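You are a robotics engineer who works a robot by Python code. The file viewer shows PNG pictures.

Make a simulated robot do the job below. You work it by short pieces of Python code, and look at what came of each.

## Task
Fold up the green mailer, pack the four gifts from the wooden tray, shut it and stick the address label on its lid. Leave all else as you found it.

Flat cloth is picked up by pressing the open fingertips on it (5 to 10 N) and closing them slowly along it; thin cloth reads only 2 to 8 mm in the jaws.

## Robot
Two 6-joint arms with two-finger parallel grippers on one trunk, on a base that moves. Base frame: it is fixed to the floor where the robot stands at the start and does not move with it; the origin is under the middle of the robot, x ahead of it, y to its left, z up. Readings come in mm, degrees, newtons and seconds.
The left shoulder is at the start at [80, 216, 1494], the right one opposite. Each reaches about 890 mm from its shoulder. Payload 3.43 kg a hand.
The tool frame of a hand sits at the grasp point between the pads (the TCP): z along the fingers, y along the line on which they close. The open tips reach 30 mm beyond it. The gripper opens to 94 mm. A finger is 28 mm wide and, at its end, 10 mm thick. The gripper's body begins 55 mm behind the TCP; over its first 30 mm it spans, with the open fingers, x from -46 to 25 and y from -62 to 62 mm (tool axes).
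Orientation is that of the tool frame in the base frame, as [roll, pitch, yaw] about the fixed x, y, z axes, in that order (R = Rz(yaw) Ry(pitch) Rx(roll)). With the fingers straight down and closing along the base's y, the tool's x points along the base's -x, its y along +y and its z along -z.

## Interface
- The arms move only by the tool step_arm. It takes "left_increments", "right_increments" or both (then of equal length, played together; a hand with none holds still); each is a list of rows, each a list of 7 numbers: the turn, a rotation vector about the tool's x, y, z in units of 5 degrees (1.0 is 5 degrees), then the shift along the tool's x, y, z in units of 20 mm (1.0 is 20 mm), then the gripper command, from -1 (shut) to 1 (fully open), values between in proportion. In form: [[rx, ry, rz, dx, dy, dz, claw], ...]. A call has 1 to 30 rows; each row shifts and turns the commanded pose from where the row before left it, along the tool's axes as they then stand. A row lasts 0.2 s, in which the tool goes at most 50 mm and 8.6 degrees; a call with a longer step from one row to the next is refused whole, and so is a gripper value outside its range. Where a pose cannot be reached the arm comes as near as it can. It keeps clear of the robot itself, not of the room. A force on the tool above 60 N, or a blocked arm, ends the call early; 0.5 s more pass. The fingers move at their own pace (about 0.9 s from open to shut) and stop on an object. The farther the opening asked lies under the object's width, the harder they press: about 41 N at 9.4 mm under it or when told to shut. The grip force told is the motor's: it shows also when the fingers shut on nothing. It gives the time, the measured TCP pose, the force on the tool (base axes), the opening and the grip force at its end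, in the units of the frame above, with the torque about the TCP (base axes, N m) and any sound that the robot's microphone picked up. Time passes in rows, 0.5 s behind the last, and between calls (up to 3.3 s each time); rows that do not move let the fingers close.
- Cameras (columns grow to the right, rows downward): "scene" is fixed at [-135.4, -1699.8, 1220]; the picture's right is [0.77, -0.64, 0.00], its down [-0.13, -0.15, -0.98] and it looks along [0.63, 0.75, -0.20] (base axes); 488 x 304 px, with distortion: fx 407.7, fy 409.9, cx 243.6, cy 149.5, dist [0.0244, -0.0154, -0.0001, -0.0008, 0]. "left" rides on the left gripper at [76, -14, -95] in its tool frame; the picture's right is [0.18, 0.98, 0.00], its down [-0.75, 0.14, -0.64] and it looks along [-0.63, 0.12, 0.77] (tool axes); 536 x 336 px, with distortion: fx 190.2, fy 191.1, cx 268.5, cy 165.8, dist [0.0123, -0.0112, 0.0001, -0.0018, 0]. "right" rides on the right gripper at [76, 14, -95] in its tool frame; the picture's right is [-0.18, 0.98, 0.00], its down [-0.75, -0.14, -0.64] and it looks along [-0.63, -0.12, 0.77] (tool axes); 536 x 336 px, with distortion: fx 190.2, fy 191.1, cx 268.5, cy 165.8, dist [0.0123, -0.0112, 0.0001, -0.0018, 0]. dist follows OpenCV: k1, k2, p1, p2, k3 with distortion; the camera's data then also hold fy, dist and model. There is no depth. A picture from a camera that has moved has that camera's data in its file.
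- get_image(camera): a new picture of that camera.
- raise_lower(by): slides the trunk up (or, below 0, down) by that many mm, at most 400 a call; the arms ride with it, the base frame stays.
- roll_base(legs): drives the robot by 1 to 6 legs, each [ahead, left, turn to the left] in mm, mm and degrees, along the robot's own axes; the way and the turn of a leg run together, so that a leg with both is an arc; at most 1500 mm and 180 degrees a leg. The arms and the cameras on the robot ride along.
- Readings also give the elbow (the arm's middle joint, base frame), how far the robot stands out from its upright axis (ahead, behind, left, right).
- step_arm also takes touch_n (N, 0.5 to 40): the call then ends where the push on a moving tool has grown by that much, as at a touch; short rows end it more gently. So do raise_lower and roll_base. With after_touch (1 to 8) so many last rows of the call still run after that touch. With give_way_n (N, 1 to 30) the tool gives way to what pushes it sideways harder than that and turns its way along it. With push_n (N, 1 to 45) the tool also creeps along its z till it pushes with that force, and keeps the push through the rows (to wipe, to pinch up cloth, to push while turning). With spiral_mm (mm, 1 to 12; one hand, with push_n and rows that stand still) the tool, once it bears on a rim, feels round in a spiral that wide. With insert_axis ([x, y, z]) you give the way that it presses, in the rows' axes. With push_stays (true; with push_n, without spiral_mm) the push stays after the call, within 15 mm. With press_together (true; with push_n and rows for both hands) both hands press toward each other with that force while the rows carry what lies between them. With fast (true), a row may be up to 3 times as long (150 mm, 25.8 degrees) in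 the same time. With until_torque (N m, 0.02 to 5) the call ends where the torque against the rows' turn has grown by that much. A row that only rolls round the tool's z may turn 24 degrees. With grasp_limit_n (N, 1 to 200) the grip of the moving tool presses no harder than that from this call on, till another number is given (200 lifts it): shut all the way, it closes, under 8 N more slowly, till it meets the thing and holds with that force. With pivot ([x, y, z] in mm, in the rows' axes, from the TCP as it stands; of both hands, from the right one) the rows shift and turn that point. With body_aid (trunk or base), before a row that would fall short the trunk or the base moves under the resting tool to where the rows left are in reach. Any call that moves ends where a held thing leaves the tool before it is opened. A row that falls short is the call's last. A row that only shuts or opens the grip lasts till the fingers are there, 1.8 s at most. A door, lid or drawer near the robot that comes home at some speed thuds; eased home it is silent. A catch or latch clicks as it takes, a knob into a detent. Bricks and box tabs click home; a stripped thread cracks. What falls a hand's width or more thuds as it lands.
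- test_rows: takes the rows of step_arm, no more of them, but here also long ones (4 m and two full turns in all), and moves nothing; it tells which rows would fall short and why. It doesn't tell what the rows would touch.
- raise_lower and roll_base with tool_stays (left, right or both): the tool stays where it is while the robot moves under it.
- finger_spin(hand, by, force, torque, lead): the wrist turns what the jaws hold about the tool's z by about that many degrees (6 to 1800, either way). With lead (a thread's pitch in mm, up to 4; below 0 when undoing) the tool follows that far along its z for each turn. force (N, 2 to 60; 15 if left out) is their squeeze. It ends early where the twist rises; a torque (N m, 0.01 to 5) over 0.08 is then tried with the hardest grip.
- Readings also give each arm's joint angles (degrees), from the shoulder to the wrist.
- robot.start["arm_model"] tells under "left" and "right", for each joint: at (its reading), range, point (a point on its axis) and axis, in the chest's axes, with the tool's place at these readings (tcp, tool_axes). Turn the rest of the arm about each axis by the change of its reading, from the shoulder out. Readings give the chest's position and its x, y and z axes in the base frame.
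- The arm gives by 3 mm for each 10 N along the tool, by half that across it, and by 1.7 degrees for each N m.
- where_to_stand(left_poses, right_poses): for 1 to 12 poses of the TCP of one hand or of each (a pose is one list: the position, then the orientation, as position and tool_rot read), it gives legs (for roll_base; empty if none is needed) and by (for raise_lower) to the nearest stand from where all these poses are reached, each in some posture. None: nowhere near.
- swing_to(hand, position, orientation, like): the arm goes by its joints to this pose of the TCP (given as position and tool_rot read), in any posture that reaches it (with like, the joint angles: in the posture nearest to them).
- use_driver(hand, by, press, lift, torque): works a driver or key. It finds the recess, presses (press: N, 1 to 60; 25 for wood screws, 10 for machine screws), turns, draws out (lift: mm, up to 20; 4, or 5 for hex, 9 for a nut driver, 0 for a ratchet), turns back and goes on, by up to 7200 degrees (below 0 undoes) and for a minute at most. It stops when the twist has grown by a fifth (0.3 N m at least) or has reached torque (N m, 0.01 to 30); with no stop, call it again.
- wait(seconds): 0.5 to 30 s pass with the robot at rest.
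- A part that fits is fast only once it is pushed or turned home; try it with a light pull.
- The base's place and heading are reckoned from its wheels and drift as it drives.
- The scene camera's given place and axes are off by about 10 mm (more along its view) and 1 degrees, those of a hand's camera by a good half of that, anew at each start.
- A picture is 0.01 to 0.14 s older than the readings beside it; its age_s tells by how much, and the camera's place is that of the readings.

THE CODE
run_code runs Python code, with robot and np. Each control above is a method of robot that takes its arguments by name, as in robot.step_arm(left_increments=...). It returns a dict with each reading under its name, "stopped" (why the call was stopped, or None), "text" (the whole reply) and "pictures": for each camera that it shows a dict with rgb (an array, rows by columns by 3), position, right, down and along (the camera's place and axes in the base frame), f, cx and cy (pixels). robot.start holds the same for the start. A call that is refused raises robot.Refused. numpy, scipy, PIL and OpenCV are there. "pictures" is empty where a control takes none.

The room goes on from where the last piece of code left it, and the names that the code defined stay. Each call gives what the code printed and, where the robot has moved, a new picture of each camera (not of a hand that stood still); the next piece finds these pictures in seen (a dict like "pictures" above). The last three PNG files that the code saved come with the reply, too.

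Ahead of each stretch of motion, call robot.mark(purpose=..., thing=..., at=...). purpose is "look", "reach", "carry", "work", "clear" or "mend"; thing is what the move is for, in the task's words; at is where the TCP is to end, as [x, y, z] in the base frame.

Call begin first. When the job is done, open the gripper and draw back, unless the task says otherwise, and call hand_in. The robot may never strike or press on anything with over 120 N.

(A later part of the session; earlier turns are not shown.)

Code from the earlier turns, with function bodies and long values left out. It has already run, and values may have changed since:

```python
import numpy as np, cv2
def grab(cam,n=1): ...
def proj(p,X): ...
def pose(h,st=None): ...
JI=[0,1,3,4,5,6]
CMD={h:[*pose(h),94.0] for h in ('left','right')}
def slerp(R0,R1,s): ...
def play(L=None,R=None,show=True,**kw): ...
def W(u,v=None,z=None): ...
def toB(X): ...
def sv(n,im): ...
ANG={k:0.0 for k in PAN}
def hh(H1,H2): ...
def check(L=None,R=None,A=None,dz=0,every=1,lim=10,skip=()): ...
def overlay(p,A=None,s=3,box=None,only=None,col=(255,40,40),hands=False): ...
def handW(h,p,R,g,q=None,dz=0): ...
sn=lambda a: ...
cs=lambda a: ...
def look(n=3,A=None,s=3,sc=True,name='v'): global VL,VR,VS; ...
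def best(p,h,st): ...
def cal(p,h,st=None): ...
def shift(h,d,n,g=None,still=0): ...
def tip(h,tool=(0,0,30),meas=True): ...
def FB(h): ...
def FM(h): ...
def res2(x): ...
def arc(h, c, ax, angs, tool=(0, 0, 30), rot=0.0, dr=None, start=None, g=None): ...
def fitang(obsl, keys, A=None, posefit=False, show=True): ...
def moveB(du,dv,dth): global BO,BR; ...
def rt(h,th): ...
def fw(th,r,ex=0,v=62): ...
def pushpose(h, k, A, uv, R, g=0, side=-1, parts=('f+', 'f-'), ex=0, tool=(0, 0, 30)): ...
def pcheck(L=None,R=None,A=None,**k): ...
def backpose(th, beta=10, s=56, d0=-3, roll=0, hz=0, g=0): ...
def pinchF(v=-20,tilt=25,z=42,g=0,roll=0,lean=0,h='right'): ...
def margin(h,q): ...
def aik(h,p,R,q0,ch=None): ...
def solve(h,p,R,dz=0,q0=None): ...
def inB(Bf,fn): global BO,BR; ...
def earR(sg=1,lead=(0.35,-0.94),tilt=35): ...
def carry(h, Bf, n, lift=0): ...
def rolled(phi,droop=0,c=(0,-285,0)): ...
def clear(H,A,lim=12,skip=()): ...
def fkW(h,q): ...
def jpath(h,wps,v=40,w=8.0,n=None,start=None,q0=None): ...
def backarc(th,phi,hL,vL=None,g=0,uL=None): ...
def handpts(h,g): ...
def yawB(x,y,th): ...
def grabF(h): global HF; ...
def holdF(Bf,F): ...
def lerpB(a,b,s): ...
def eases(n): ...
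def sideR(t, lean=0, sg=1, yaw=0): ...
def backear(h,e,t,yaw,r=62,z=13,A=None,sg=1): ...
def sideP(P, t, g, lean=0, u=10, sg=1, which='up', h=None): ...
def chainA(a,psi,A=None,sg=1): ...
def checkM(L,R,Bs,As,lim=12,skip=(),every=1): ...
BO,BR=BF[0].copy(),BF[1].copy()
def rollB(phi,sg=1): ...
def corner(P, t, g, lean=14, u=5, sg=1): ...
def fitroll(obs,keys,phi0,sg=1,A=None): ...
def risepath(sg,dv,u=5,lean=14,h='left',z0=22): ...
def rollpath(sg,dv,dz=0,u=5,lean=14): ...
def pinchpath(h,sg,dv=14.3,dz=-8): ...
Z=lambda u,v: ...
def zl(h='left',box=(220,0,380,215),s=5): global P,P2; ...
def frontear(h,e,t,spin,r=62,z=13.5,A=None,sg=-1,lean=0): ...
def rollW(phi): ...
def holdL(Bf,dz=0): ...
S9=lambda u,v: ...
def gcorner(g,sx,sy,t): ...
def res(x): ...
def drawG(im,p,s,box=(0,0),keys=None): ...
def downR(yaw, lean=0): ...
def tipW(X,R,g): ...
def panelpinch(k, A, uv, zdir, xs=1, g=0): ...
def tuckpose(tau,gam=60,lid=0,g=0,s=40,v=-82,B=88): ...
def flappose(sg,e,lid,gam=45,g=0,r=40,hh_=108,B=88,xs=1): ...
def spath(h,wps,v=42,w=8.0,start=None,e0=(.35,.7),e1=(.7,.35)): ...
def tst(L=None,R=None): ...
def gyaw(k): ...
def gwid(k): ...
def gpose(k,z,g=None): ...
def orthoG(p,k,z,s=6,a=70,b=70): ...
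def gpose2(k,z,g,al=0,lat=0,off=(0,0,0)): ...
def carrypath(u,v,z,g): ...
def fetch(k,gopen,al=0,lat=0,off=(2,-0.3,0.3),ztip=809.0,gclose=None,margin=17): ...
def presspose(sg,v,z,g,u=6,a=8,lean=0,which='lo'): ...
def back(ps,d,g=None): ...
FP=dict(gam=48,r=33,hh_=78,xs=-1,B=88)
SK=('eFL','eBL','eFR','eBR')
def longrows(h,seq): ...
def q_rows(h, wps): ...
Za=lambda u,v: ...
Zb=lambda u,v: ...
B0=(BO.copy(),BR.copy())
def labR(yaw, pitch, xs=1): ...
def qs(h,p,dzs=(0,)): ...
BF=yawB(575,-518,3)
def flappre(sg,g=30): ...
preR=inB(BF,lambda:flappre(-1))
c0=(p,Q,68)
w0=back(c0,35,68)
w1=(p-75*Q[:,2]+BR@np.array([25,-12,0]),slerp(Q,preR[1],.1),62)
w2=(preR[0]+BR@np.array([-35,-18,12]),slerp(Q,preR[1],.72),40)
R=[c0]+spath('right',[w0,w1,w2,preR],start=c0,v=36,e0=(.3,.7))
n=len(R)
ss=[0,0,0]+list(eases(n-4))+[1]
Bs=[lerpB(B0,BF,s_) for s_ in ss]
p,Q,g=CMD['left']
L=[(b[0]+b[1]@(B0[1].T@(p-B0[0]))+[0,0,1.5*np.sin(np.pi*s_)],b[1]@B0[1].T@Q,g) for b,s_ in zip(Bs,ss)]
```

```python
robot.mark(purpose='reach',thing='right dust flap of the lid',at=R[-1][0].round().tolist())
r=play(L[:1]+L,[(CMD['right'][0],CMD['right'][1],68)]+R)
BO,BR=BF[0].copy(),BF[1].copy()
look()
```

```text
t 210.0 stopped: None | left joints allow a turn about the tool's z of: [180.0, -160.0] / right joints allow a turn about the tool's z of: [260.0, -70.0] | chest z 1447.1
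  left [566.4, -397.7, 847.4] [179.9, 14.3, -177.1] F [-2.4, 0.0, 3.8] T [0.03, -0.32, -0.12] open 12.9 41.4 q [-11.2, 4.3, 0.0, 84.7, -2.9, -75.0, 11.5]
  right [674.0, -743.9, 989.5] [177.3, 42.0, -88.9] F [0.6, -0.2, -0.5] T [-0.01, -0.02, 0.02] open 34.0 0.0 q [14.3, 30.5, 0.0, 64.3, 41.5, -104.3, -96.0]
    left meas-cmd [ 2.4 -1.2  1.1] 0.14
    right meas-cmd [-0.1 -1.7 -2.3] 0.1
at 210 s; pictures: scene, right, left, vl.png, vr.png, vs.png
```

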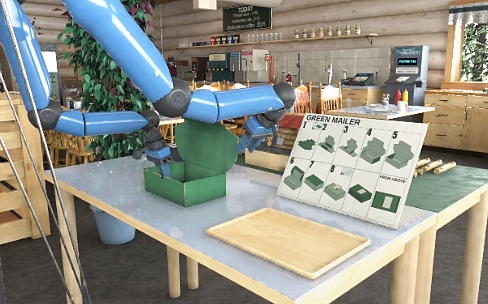

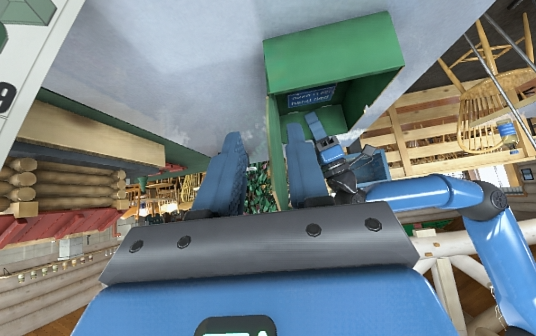

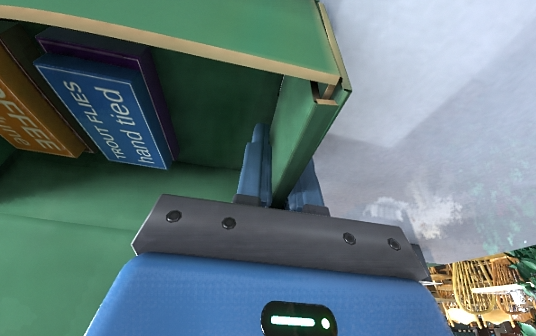

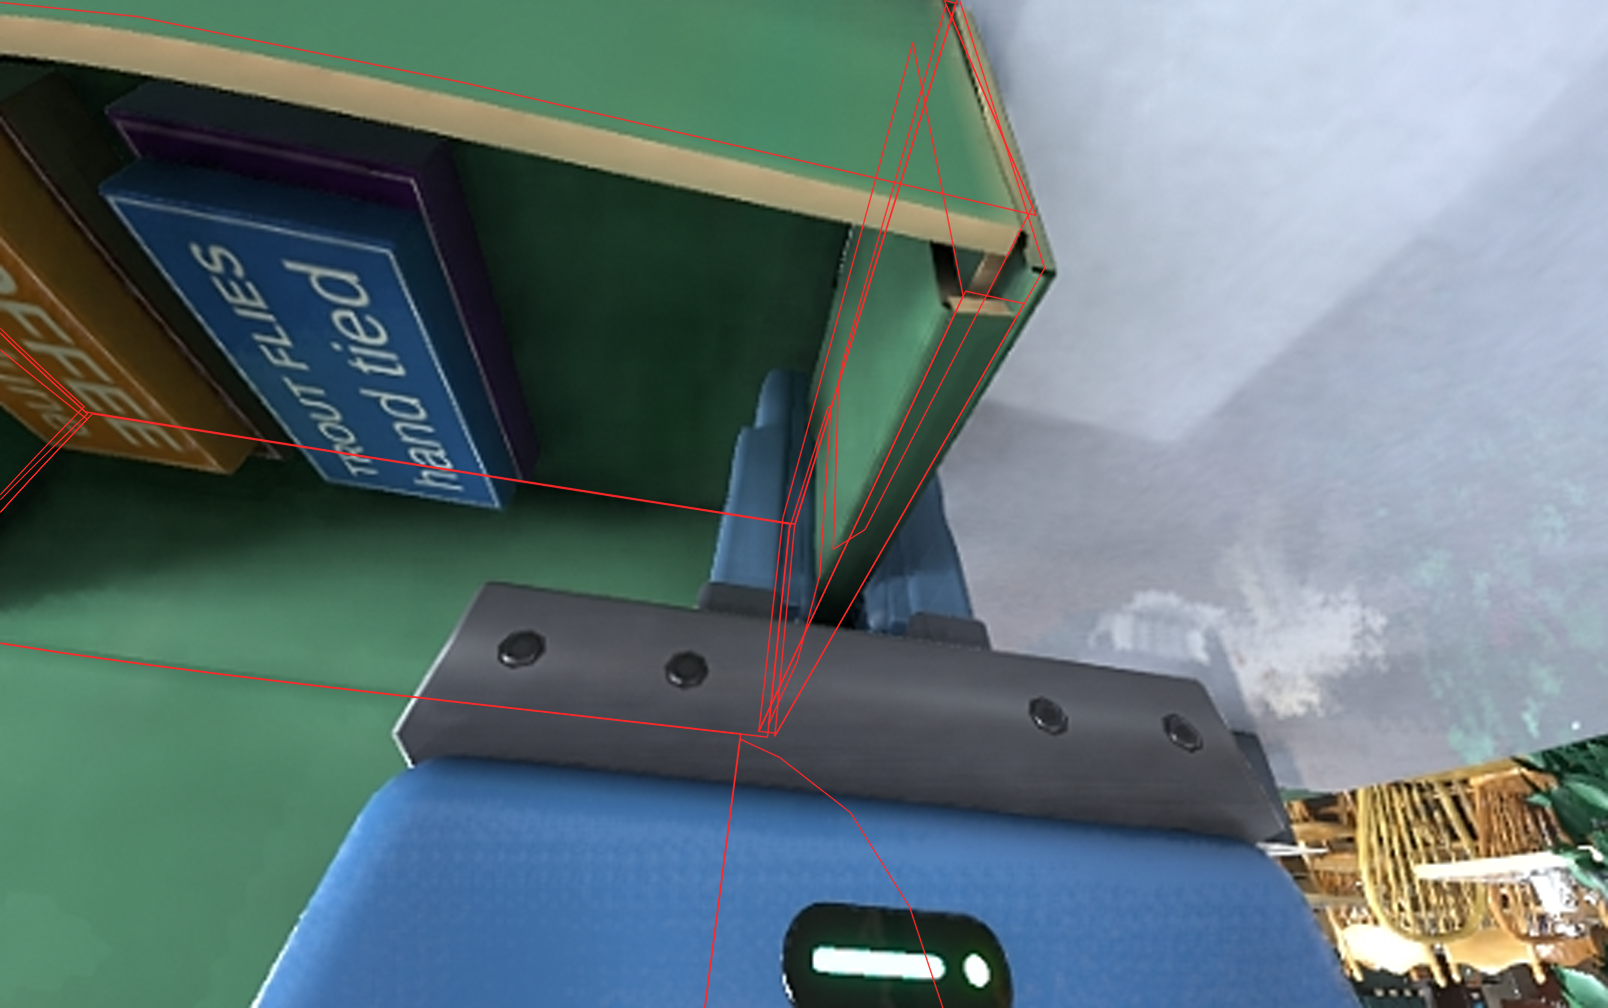

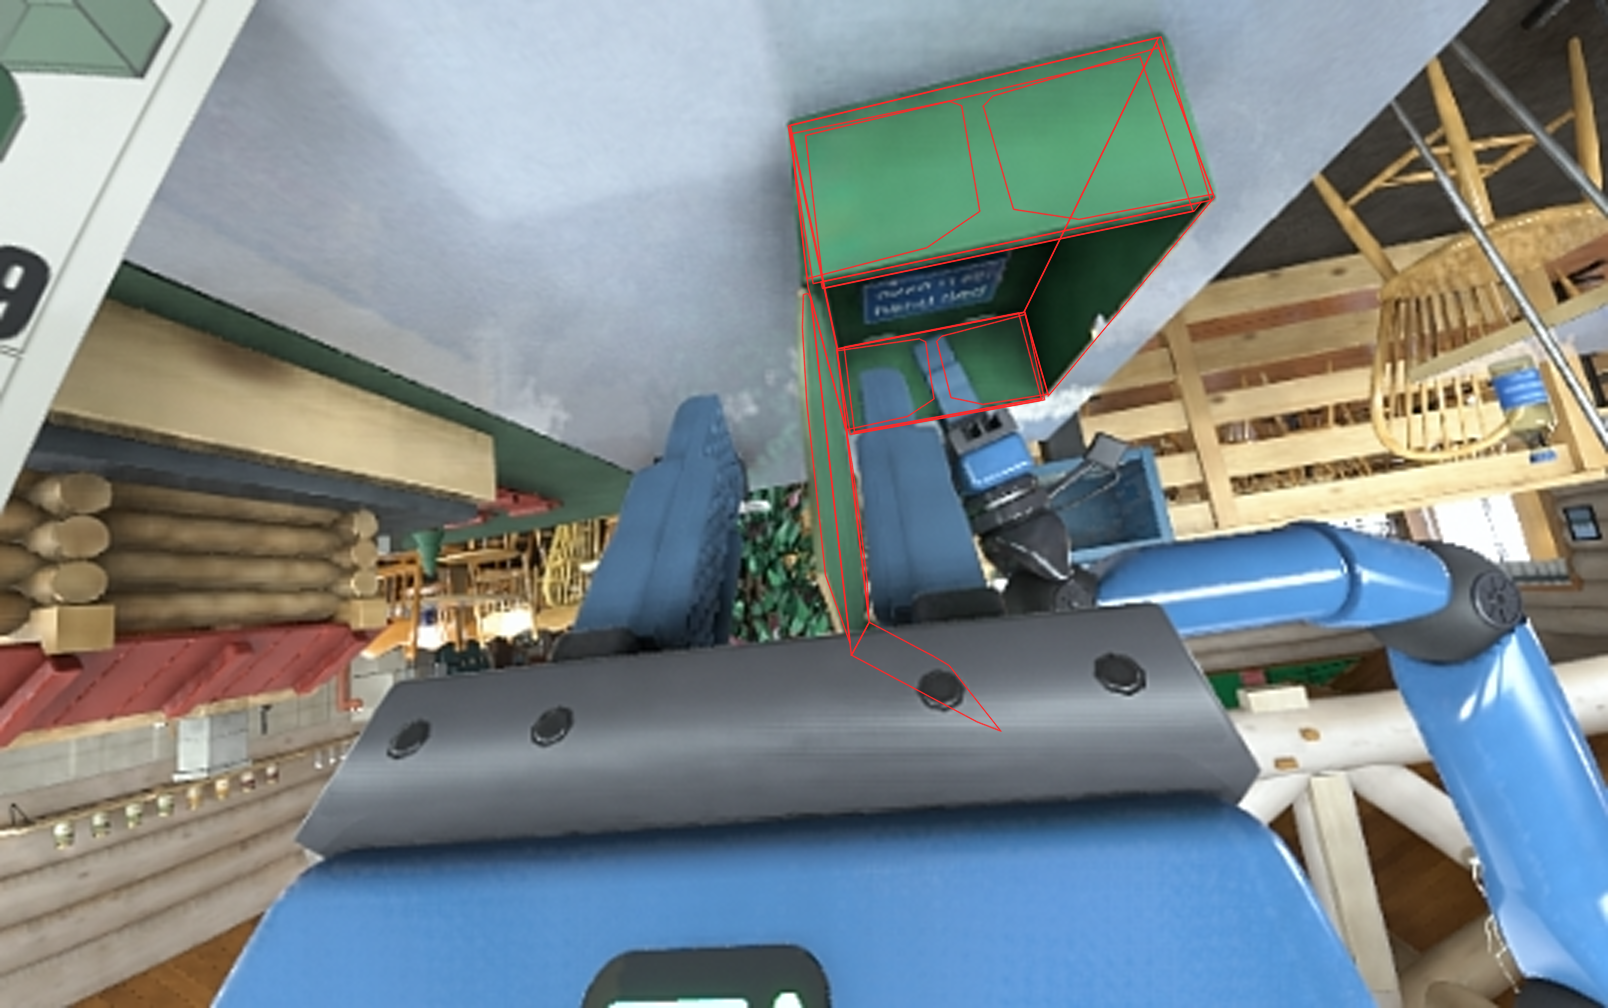

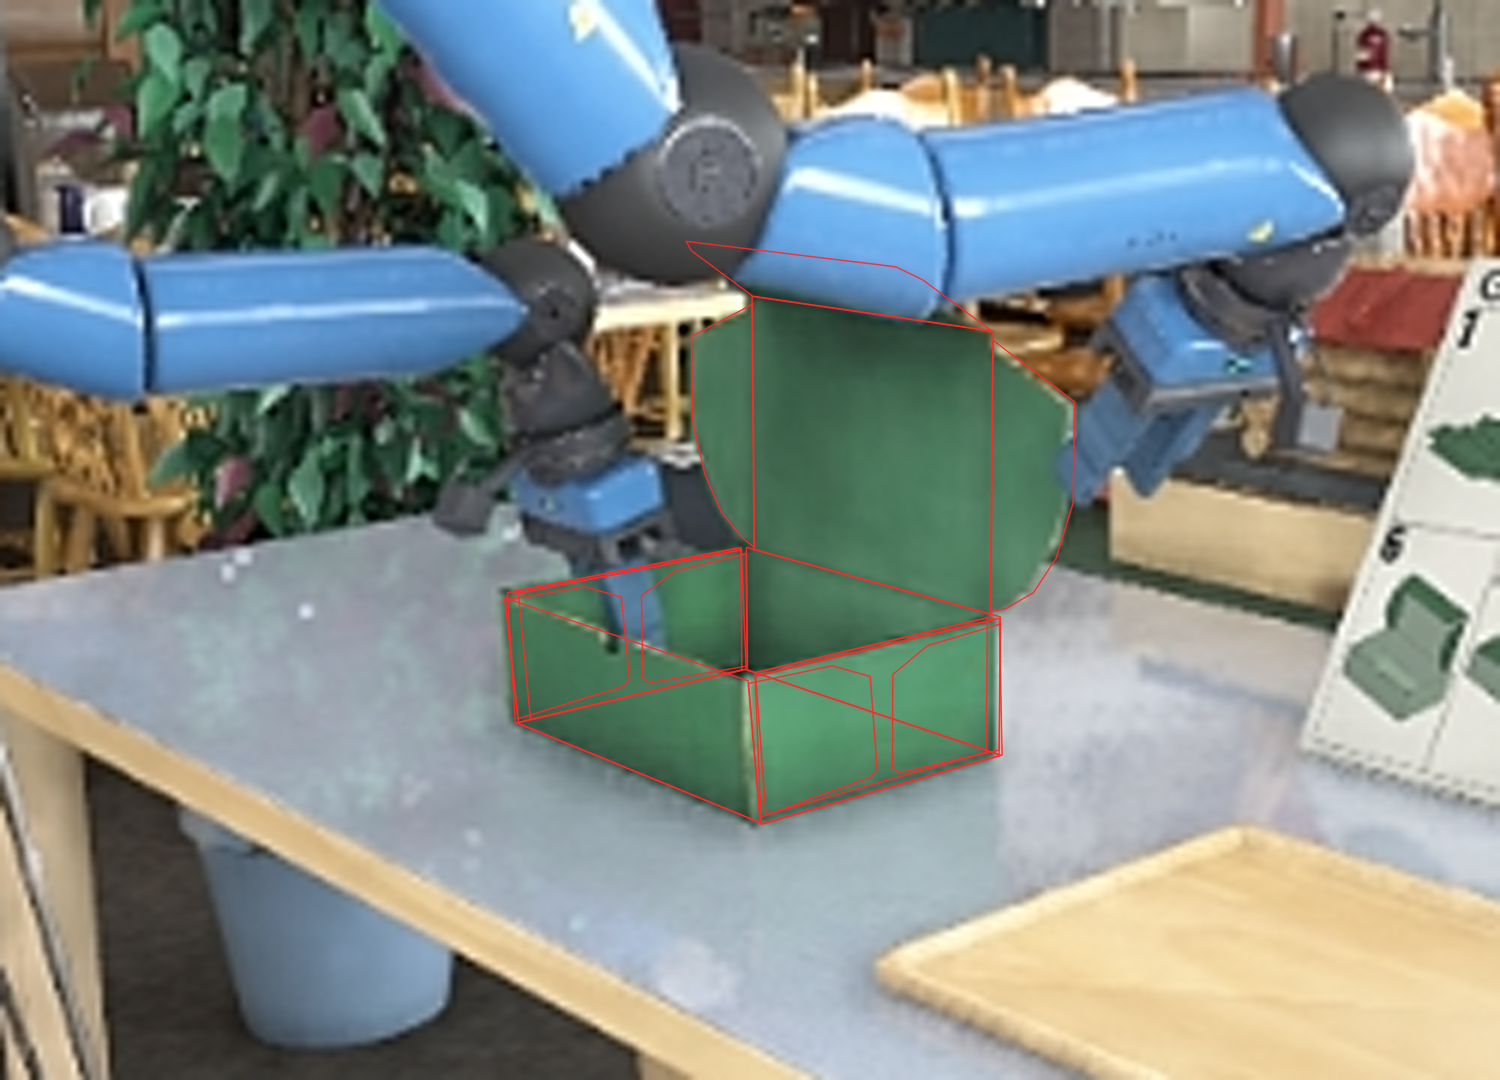

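```python
print(tip('left'),tip('left',meas=False))
p0=(CMD['left'][0],CMD['left'][1],30)
up=back(p0,72)
print(toB(up[0]+30*up[1][:,2]))
for lean in (0,7,14):
    P1=presspose(1,120,86,30,u=0,lean=lean); print(lean,qs('left',P1),clear(handW('left',*P1,solve('left',P1[0],P1[1],0)[0],0),ANG,40,SK))
print(qs('left',flappre(1)), toB(flappre(1)[0]))
```

```text
[  5.12 120.62  17.23] [  2.7  121.94  16.12]
[-14.96 121.97  85.92]
0 [-17, 14, 84, -8, -101, 15]          {'f+:Lo': 7.0, 'f+:Li': 6.2, 'f-:Lo': 38.1, 'f-:Li': 32.7, 'wrist:tuck': -0.0}
7 [-18, 10, 90, -10, -96, 17]          {'f+:Lo': 5.4, 'f+:Li': 4.5, 'f-:Lo': 38.1, 'f-:Li': 32.6, 'wrist:tuck': 20.0}
14 [-19, 6, 94, -12, -89, 19]           {'f+:Lo': 3.7, 'f+:Li': 3.0, 'f-:Lo': 38.1, 'f-:Li': 32.6}
[18, 33, 60, 41, -106, -100]         [ 87.24 229.07 190.69]
at 210 s; pictures: none, as the robot has not moved
```

```python
p0=(CMD['left'][0],CMD['left'][1],30)
up=back(p0,70)
P1=presspose(1,120,92,30,u=12,lean=12); P2=presspose(1,120,85,30,u=12,lean=12)
L=[p0]+spath('left',[up,P1,P2],v=30,start=p0)
check(L,None,lim=8,skip=SK)
print(tst(L))
```

```text
0  l q[-11, 4, 85, -3, -75, 11] {} hh 285.0
1  l q[-11, 3, 87, -3, -77, 11] {} hh 285.5
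2  l q[-11, 2, 93, -3, -80, 11] {} hh 286.3
3  l q[-12, 1, 99, -3, -86, 11] {} hh 285.8
4  l q[-15, 4, 97, -7, -90, 14] {'f+:Lo': 6.1} hh 267.2
5  l q[-18, 8, 92, -10, -91, 17] {} hh 246.1
6  l q[-18, 9, 91, -11, -91, 18] {'f+:Lo': 3.2, 'f+:Li': 2.5} r q {} hh 243.1
every row is in reach
True
at 210 s; pictures: scene
```

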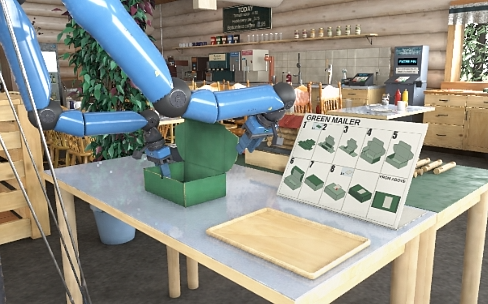

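```python
up=back(p0,76)
P1=presspose(1,120.5,96,30,u=12,lean=12); P2=presspose(1,120.5,87,30,u=12,lean=12)
L=[p0]+spath('left',[up,P1,P2],v=30,start=p0)
P3=presspose(1,120.5,65,30,u=12,lean=12)
robot.mark(purpose='reach',thing='top strip of the left wall',at=P2[0].round().tolist())
r=play(L,None)
s=np.sign((BR.T@P2[1][:,1])[1])*1
TL=(0,s*20,30); print(tip('left',TL),tip('left',TL,False))
```

```text
t 212.5 stopped: None | left joints allow a turn about the tool's z of: [190.0, -150.0] | chest z 1447.1
  left [578.7, -421.8, 913.8] [171.6, 11.7, -177.2] F [-0.4, 0.4, 0.6] T [0.04, 0.02, 0.01] open 30.0 0.1 q [-18.2, 9.4, 0.0, 90.4, -11.6, -91.2, 17.8]
  right [673.9, -743.7, 990.0] [177.0, 42.2, -89.2] F [0.5, 0.0, -0.2] T [-0.03, 0.02, 0.01] open 30.1 0.0 q [14.4, 30.7, 0.0, 63.8, 41.8, -104.5, -96.0]
    left meas-cmd [ 2.4 -0.5 -0.6] 0.51
[ 14.24 120.02  86.5 ] [ 12.  120.5  87. ]
at 213 s; pictures: scene, right, left
```

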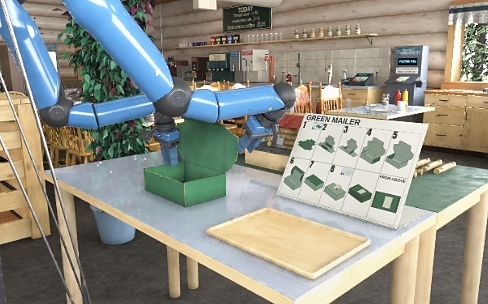

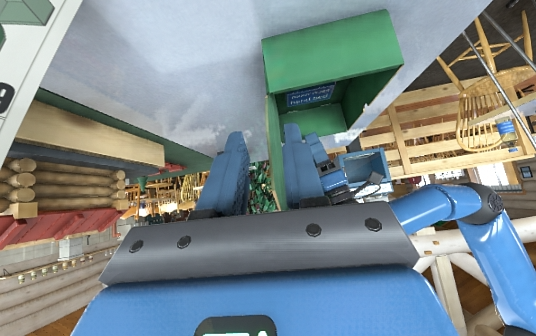

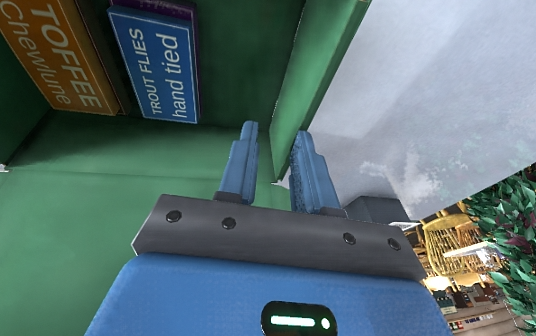

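```python
VL=cal(grab('left',3),'left')
im=overlay(VL,None,6,(200,20,400,200))
sv('vl',im)
p,Q=pose('left')
for t in [(14,15,30),(14,25,30),(-14,15,30),(-14,25,30)]:
    print(t,toB(p+Q@np.array(t,float)).round(1),proj(VL,p+Q@np.array(t,float)))
```

```text
(14, 15, 30) [  0.7 115.1  82.9] [[297.38 128.23]]
(14, 25, 30) [  0.4 125.   84.4] [[309.77 130.6 ]]
(-14, 15, 30) [ 28.1 115.   88.6] [[287.92 156.71]]
(-14, 25, 30) [ 27.8 124.9  90.1] [[299.05 158.64]]
at 213 s; pictures: vl.png
```

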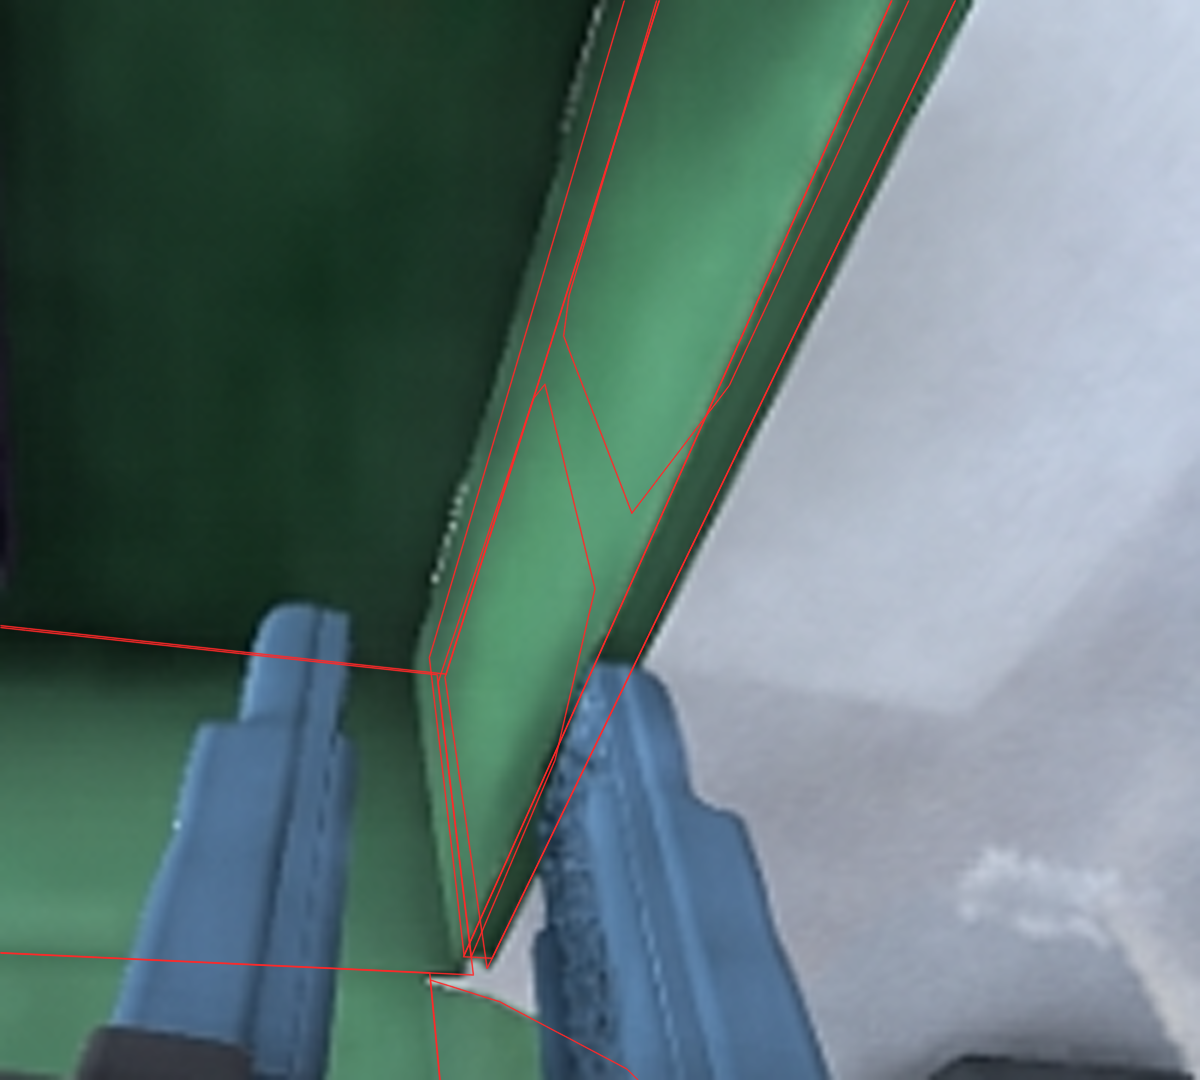

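```python
robot.mark(purpose='work',thing='left wall of the mailer',at=(CMD['left'][0]+[0,0,-19]).round().tolist())
r=play(shift('left',(0,0,-19),3,still=2),None)
print(tip('left',(14,20,30)),tip('left',(14,20,30),False))
VL=cal(grab('left',3),'left'); sv('vl',overlay(VL,None,6,(200,0,400,200)))
```

```text
t 213.6 stopped: None | left joints allow a turn about the tool's z of: [190.0, -150.0] / heard: click, click | chest z 1446.0
  left [579.4, -424.6, 905.9] [170.9, 12.2, -177.1] F [-1.3, -0.2, 24.0] T [0.54, 0.26, 0.03] open 30.4 1.5 q [-18.6, 9.7, 0.0, 88.3, -12.4, -89.5, 18.5]
  right [672.0, -745.9, 990.1] [177.1, 42.3, -89.1] F [0.1, 0.0, -0.3] T [-0.02, 0.01, 0.0] open 30.1 0.0 q [14.4, 30.7, 0.0, 63.7, 41.8, -104.4, -96.1]
    left meas-cmd [ 3.1 -3.3 10.5] 1.1
[  1.23 117.55  75.98] [ -1.69 120.5   65.09]
at 214 s; pictures: scene, left, vl.png
```

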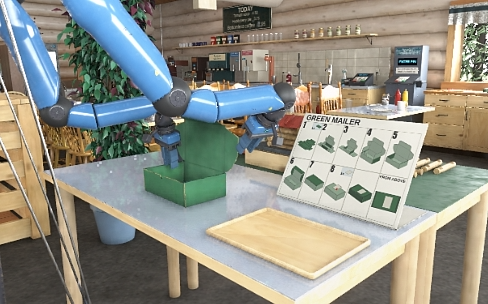

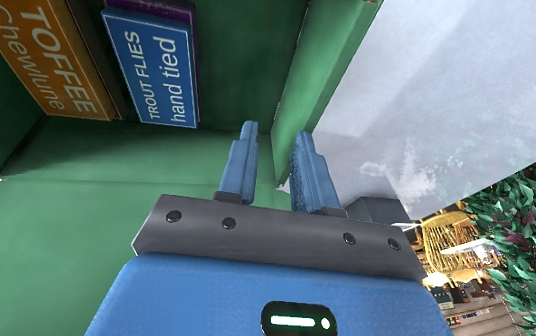

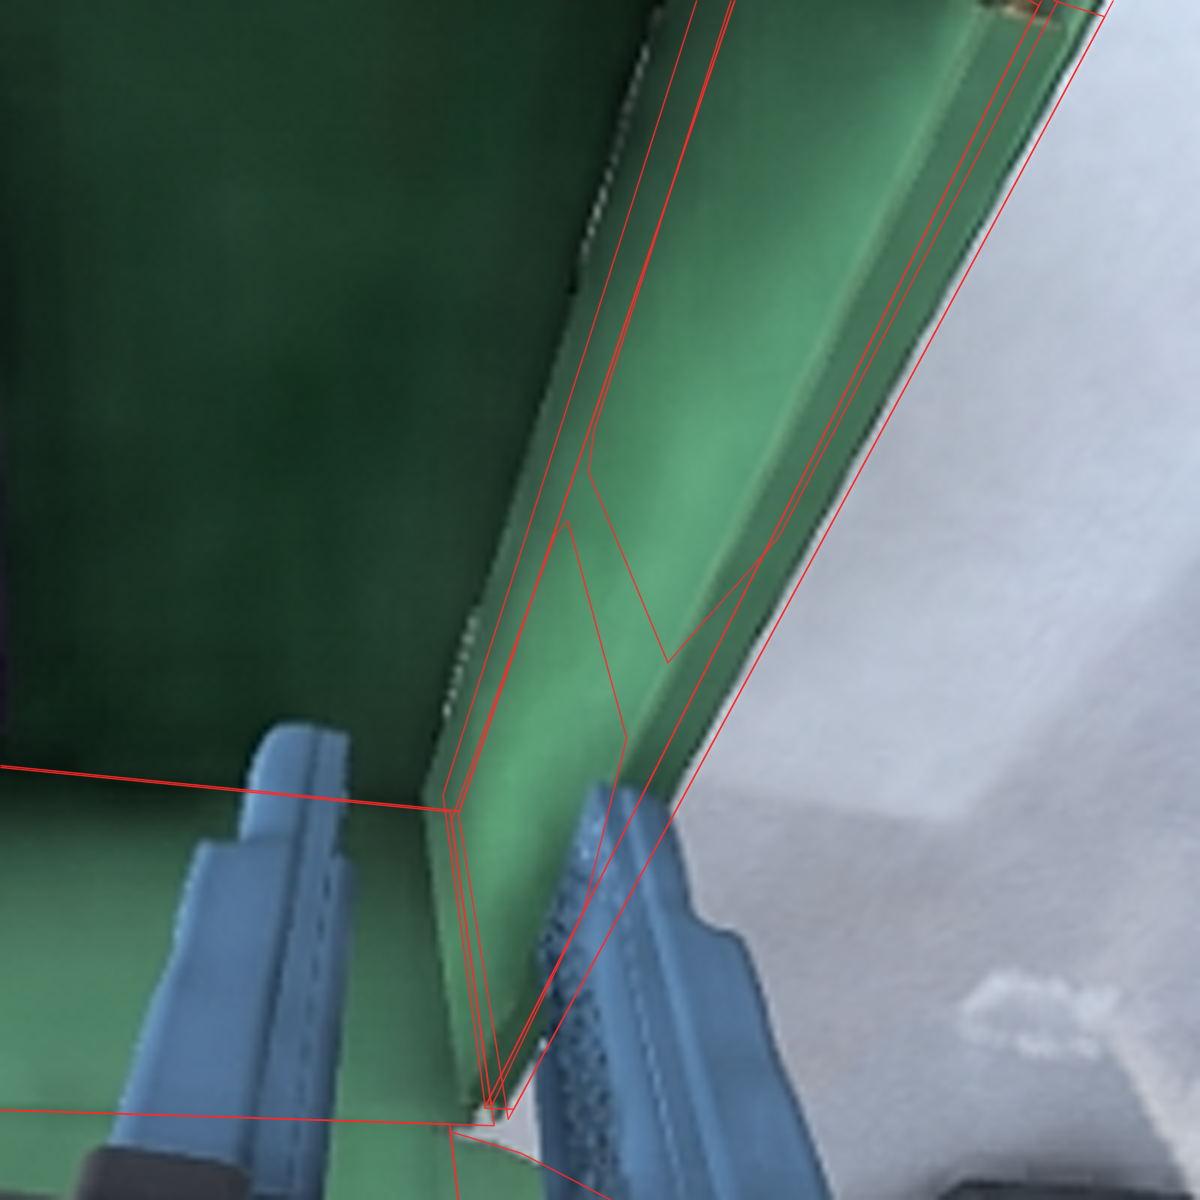

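```python
p,Q,g=CMD['left']
w1=(p+BR@np.array([0,0,24.]),Q,30)
w2=(p+BR@np.array([0,30,52.]),Q,30)
preL=flappre(1)
wm=(preL[0]+BR@np.array([-25,12,-12.]),slerp(Q,preL[1],0.8),30)
L=jpath('left',[w1,w2,wm,preL],v=42,w=8)
check(L,None,lim=25,skip=SK)
print(len(L),tst(L))
```

```text
0  l q[-18, 9, 91, -11, -91, 18] {'f+:Lo': 6.3, 'f+:Li': 5.5, 'wrist:tuck': 23.4} hh 243.8
1  l q[-15, 9, 97, -11, -96, 14] {'wrist:tuck': 18.0} hh 270.1
2  l q[-8, 9, 97, -8, -98, 3] {} hh 307.8
3  l q[-3, 10, 96, -3, -99, -8] {} hh 332.8
4  l q[1, 11, 95, 3, -99, -17] {} hh 351.0
5  l q[5, 12, 93, 8, -100, -26] {} hh 366.5
6  l q[8, 13, 91, 13, -100, -35] {} hh 380.6
7  l q[11, 14, 89, 17, -100, -43] {} hh 392.6
8  l q[14, 16, 87, 22, -100, -52] {} hh 396.8
9  l q[16, 17, 85, 26, -101, -59] {} hh 400.5
10  l q[18, 19, 83, 30, -101, -67] {} hh 403.5
11  l q[19, 21, 80, 34, -101, -75] {} hh 405.3
12  l q[19, 23, 77, 36, -102, -82] {} hh 404.5
13  l q[19, 26, 72, 38, -103, -90] {} hh 402.9
14  l q[19, 31, 63, 40, -105, -97] {'f+:dL': 24.6} hh 400.1
15  l q[18, 33, 59, 41, -106, -101] {'f+:dL': 21.4, 'f-:dL': 22.7} r q {'f+:dR': 22.7, 'f-:dR': 21.4} hh 397.2
every row is in reach
16 True
at 214 s; pictures: scene
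```

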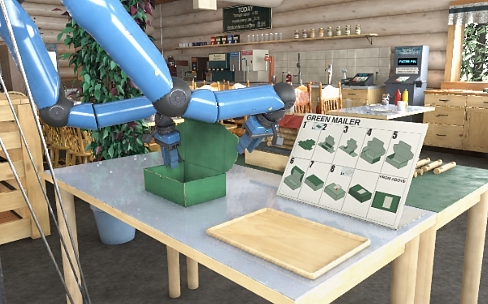

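```python
robot.mark(purpose='reach',thing='left dust flap of the lid',at=preL[0].round().tolist())
L=[(p+BR@np.array([0,0,13.]),Q,30)]+L
r=play(L,None)
look()
```

```text
t 217.5 stopped: None | left joints allow a turn about the tool's z of: [70.0, -270.0] | chest z 1446.0
  left [650.7, -285.8, 989.9] [-177.1, 41.8, 95.0] F [0.0, -0.5, 0.5] T [-0.01, 0.02, 0.0] open 29.8 0.1 q [17.9, 33.4, 0.0, 59.6, 40.6, -105.8, -100.3]
  right [674.7, -744.6, 990.8] [176.9, 42.2, -89.1] F [-0.7, 0.5, 0.3] T [0.02, -0.01, -0.02] open 30.1 0.0 q [14.4, 30.7, 0.0, 63.8, 41.8, -104.5, -96.0]
    left meas-cmd [ 0.6 -1.1 -1.9] 0.24
at 217 s; pictures: scene, left, vl.png, vr.png, vs.png
```

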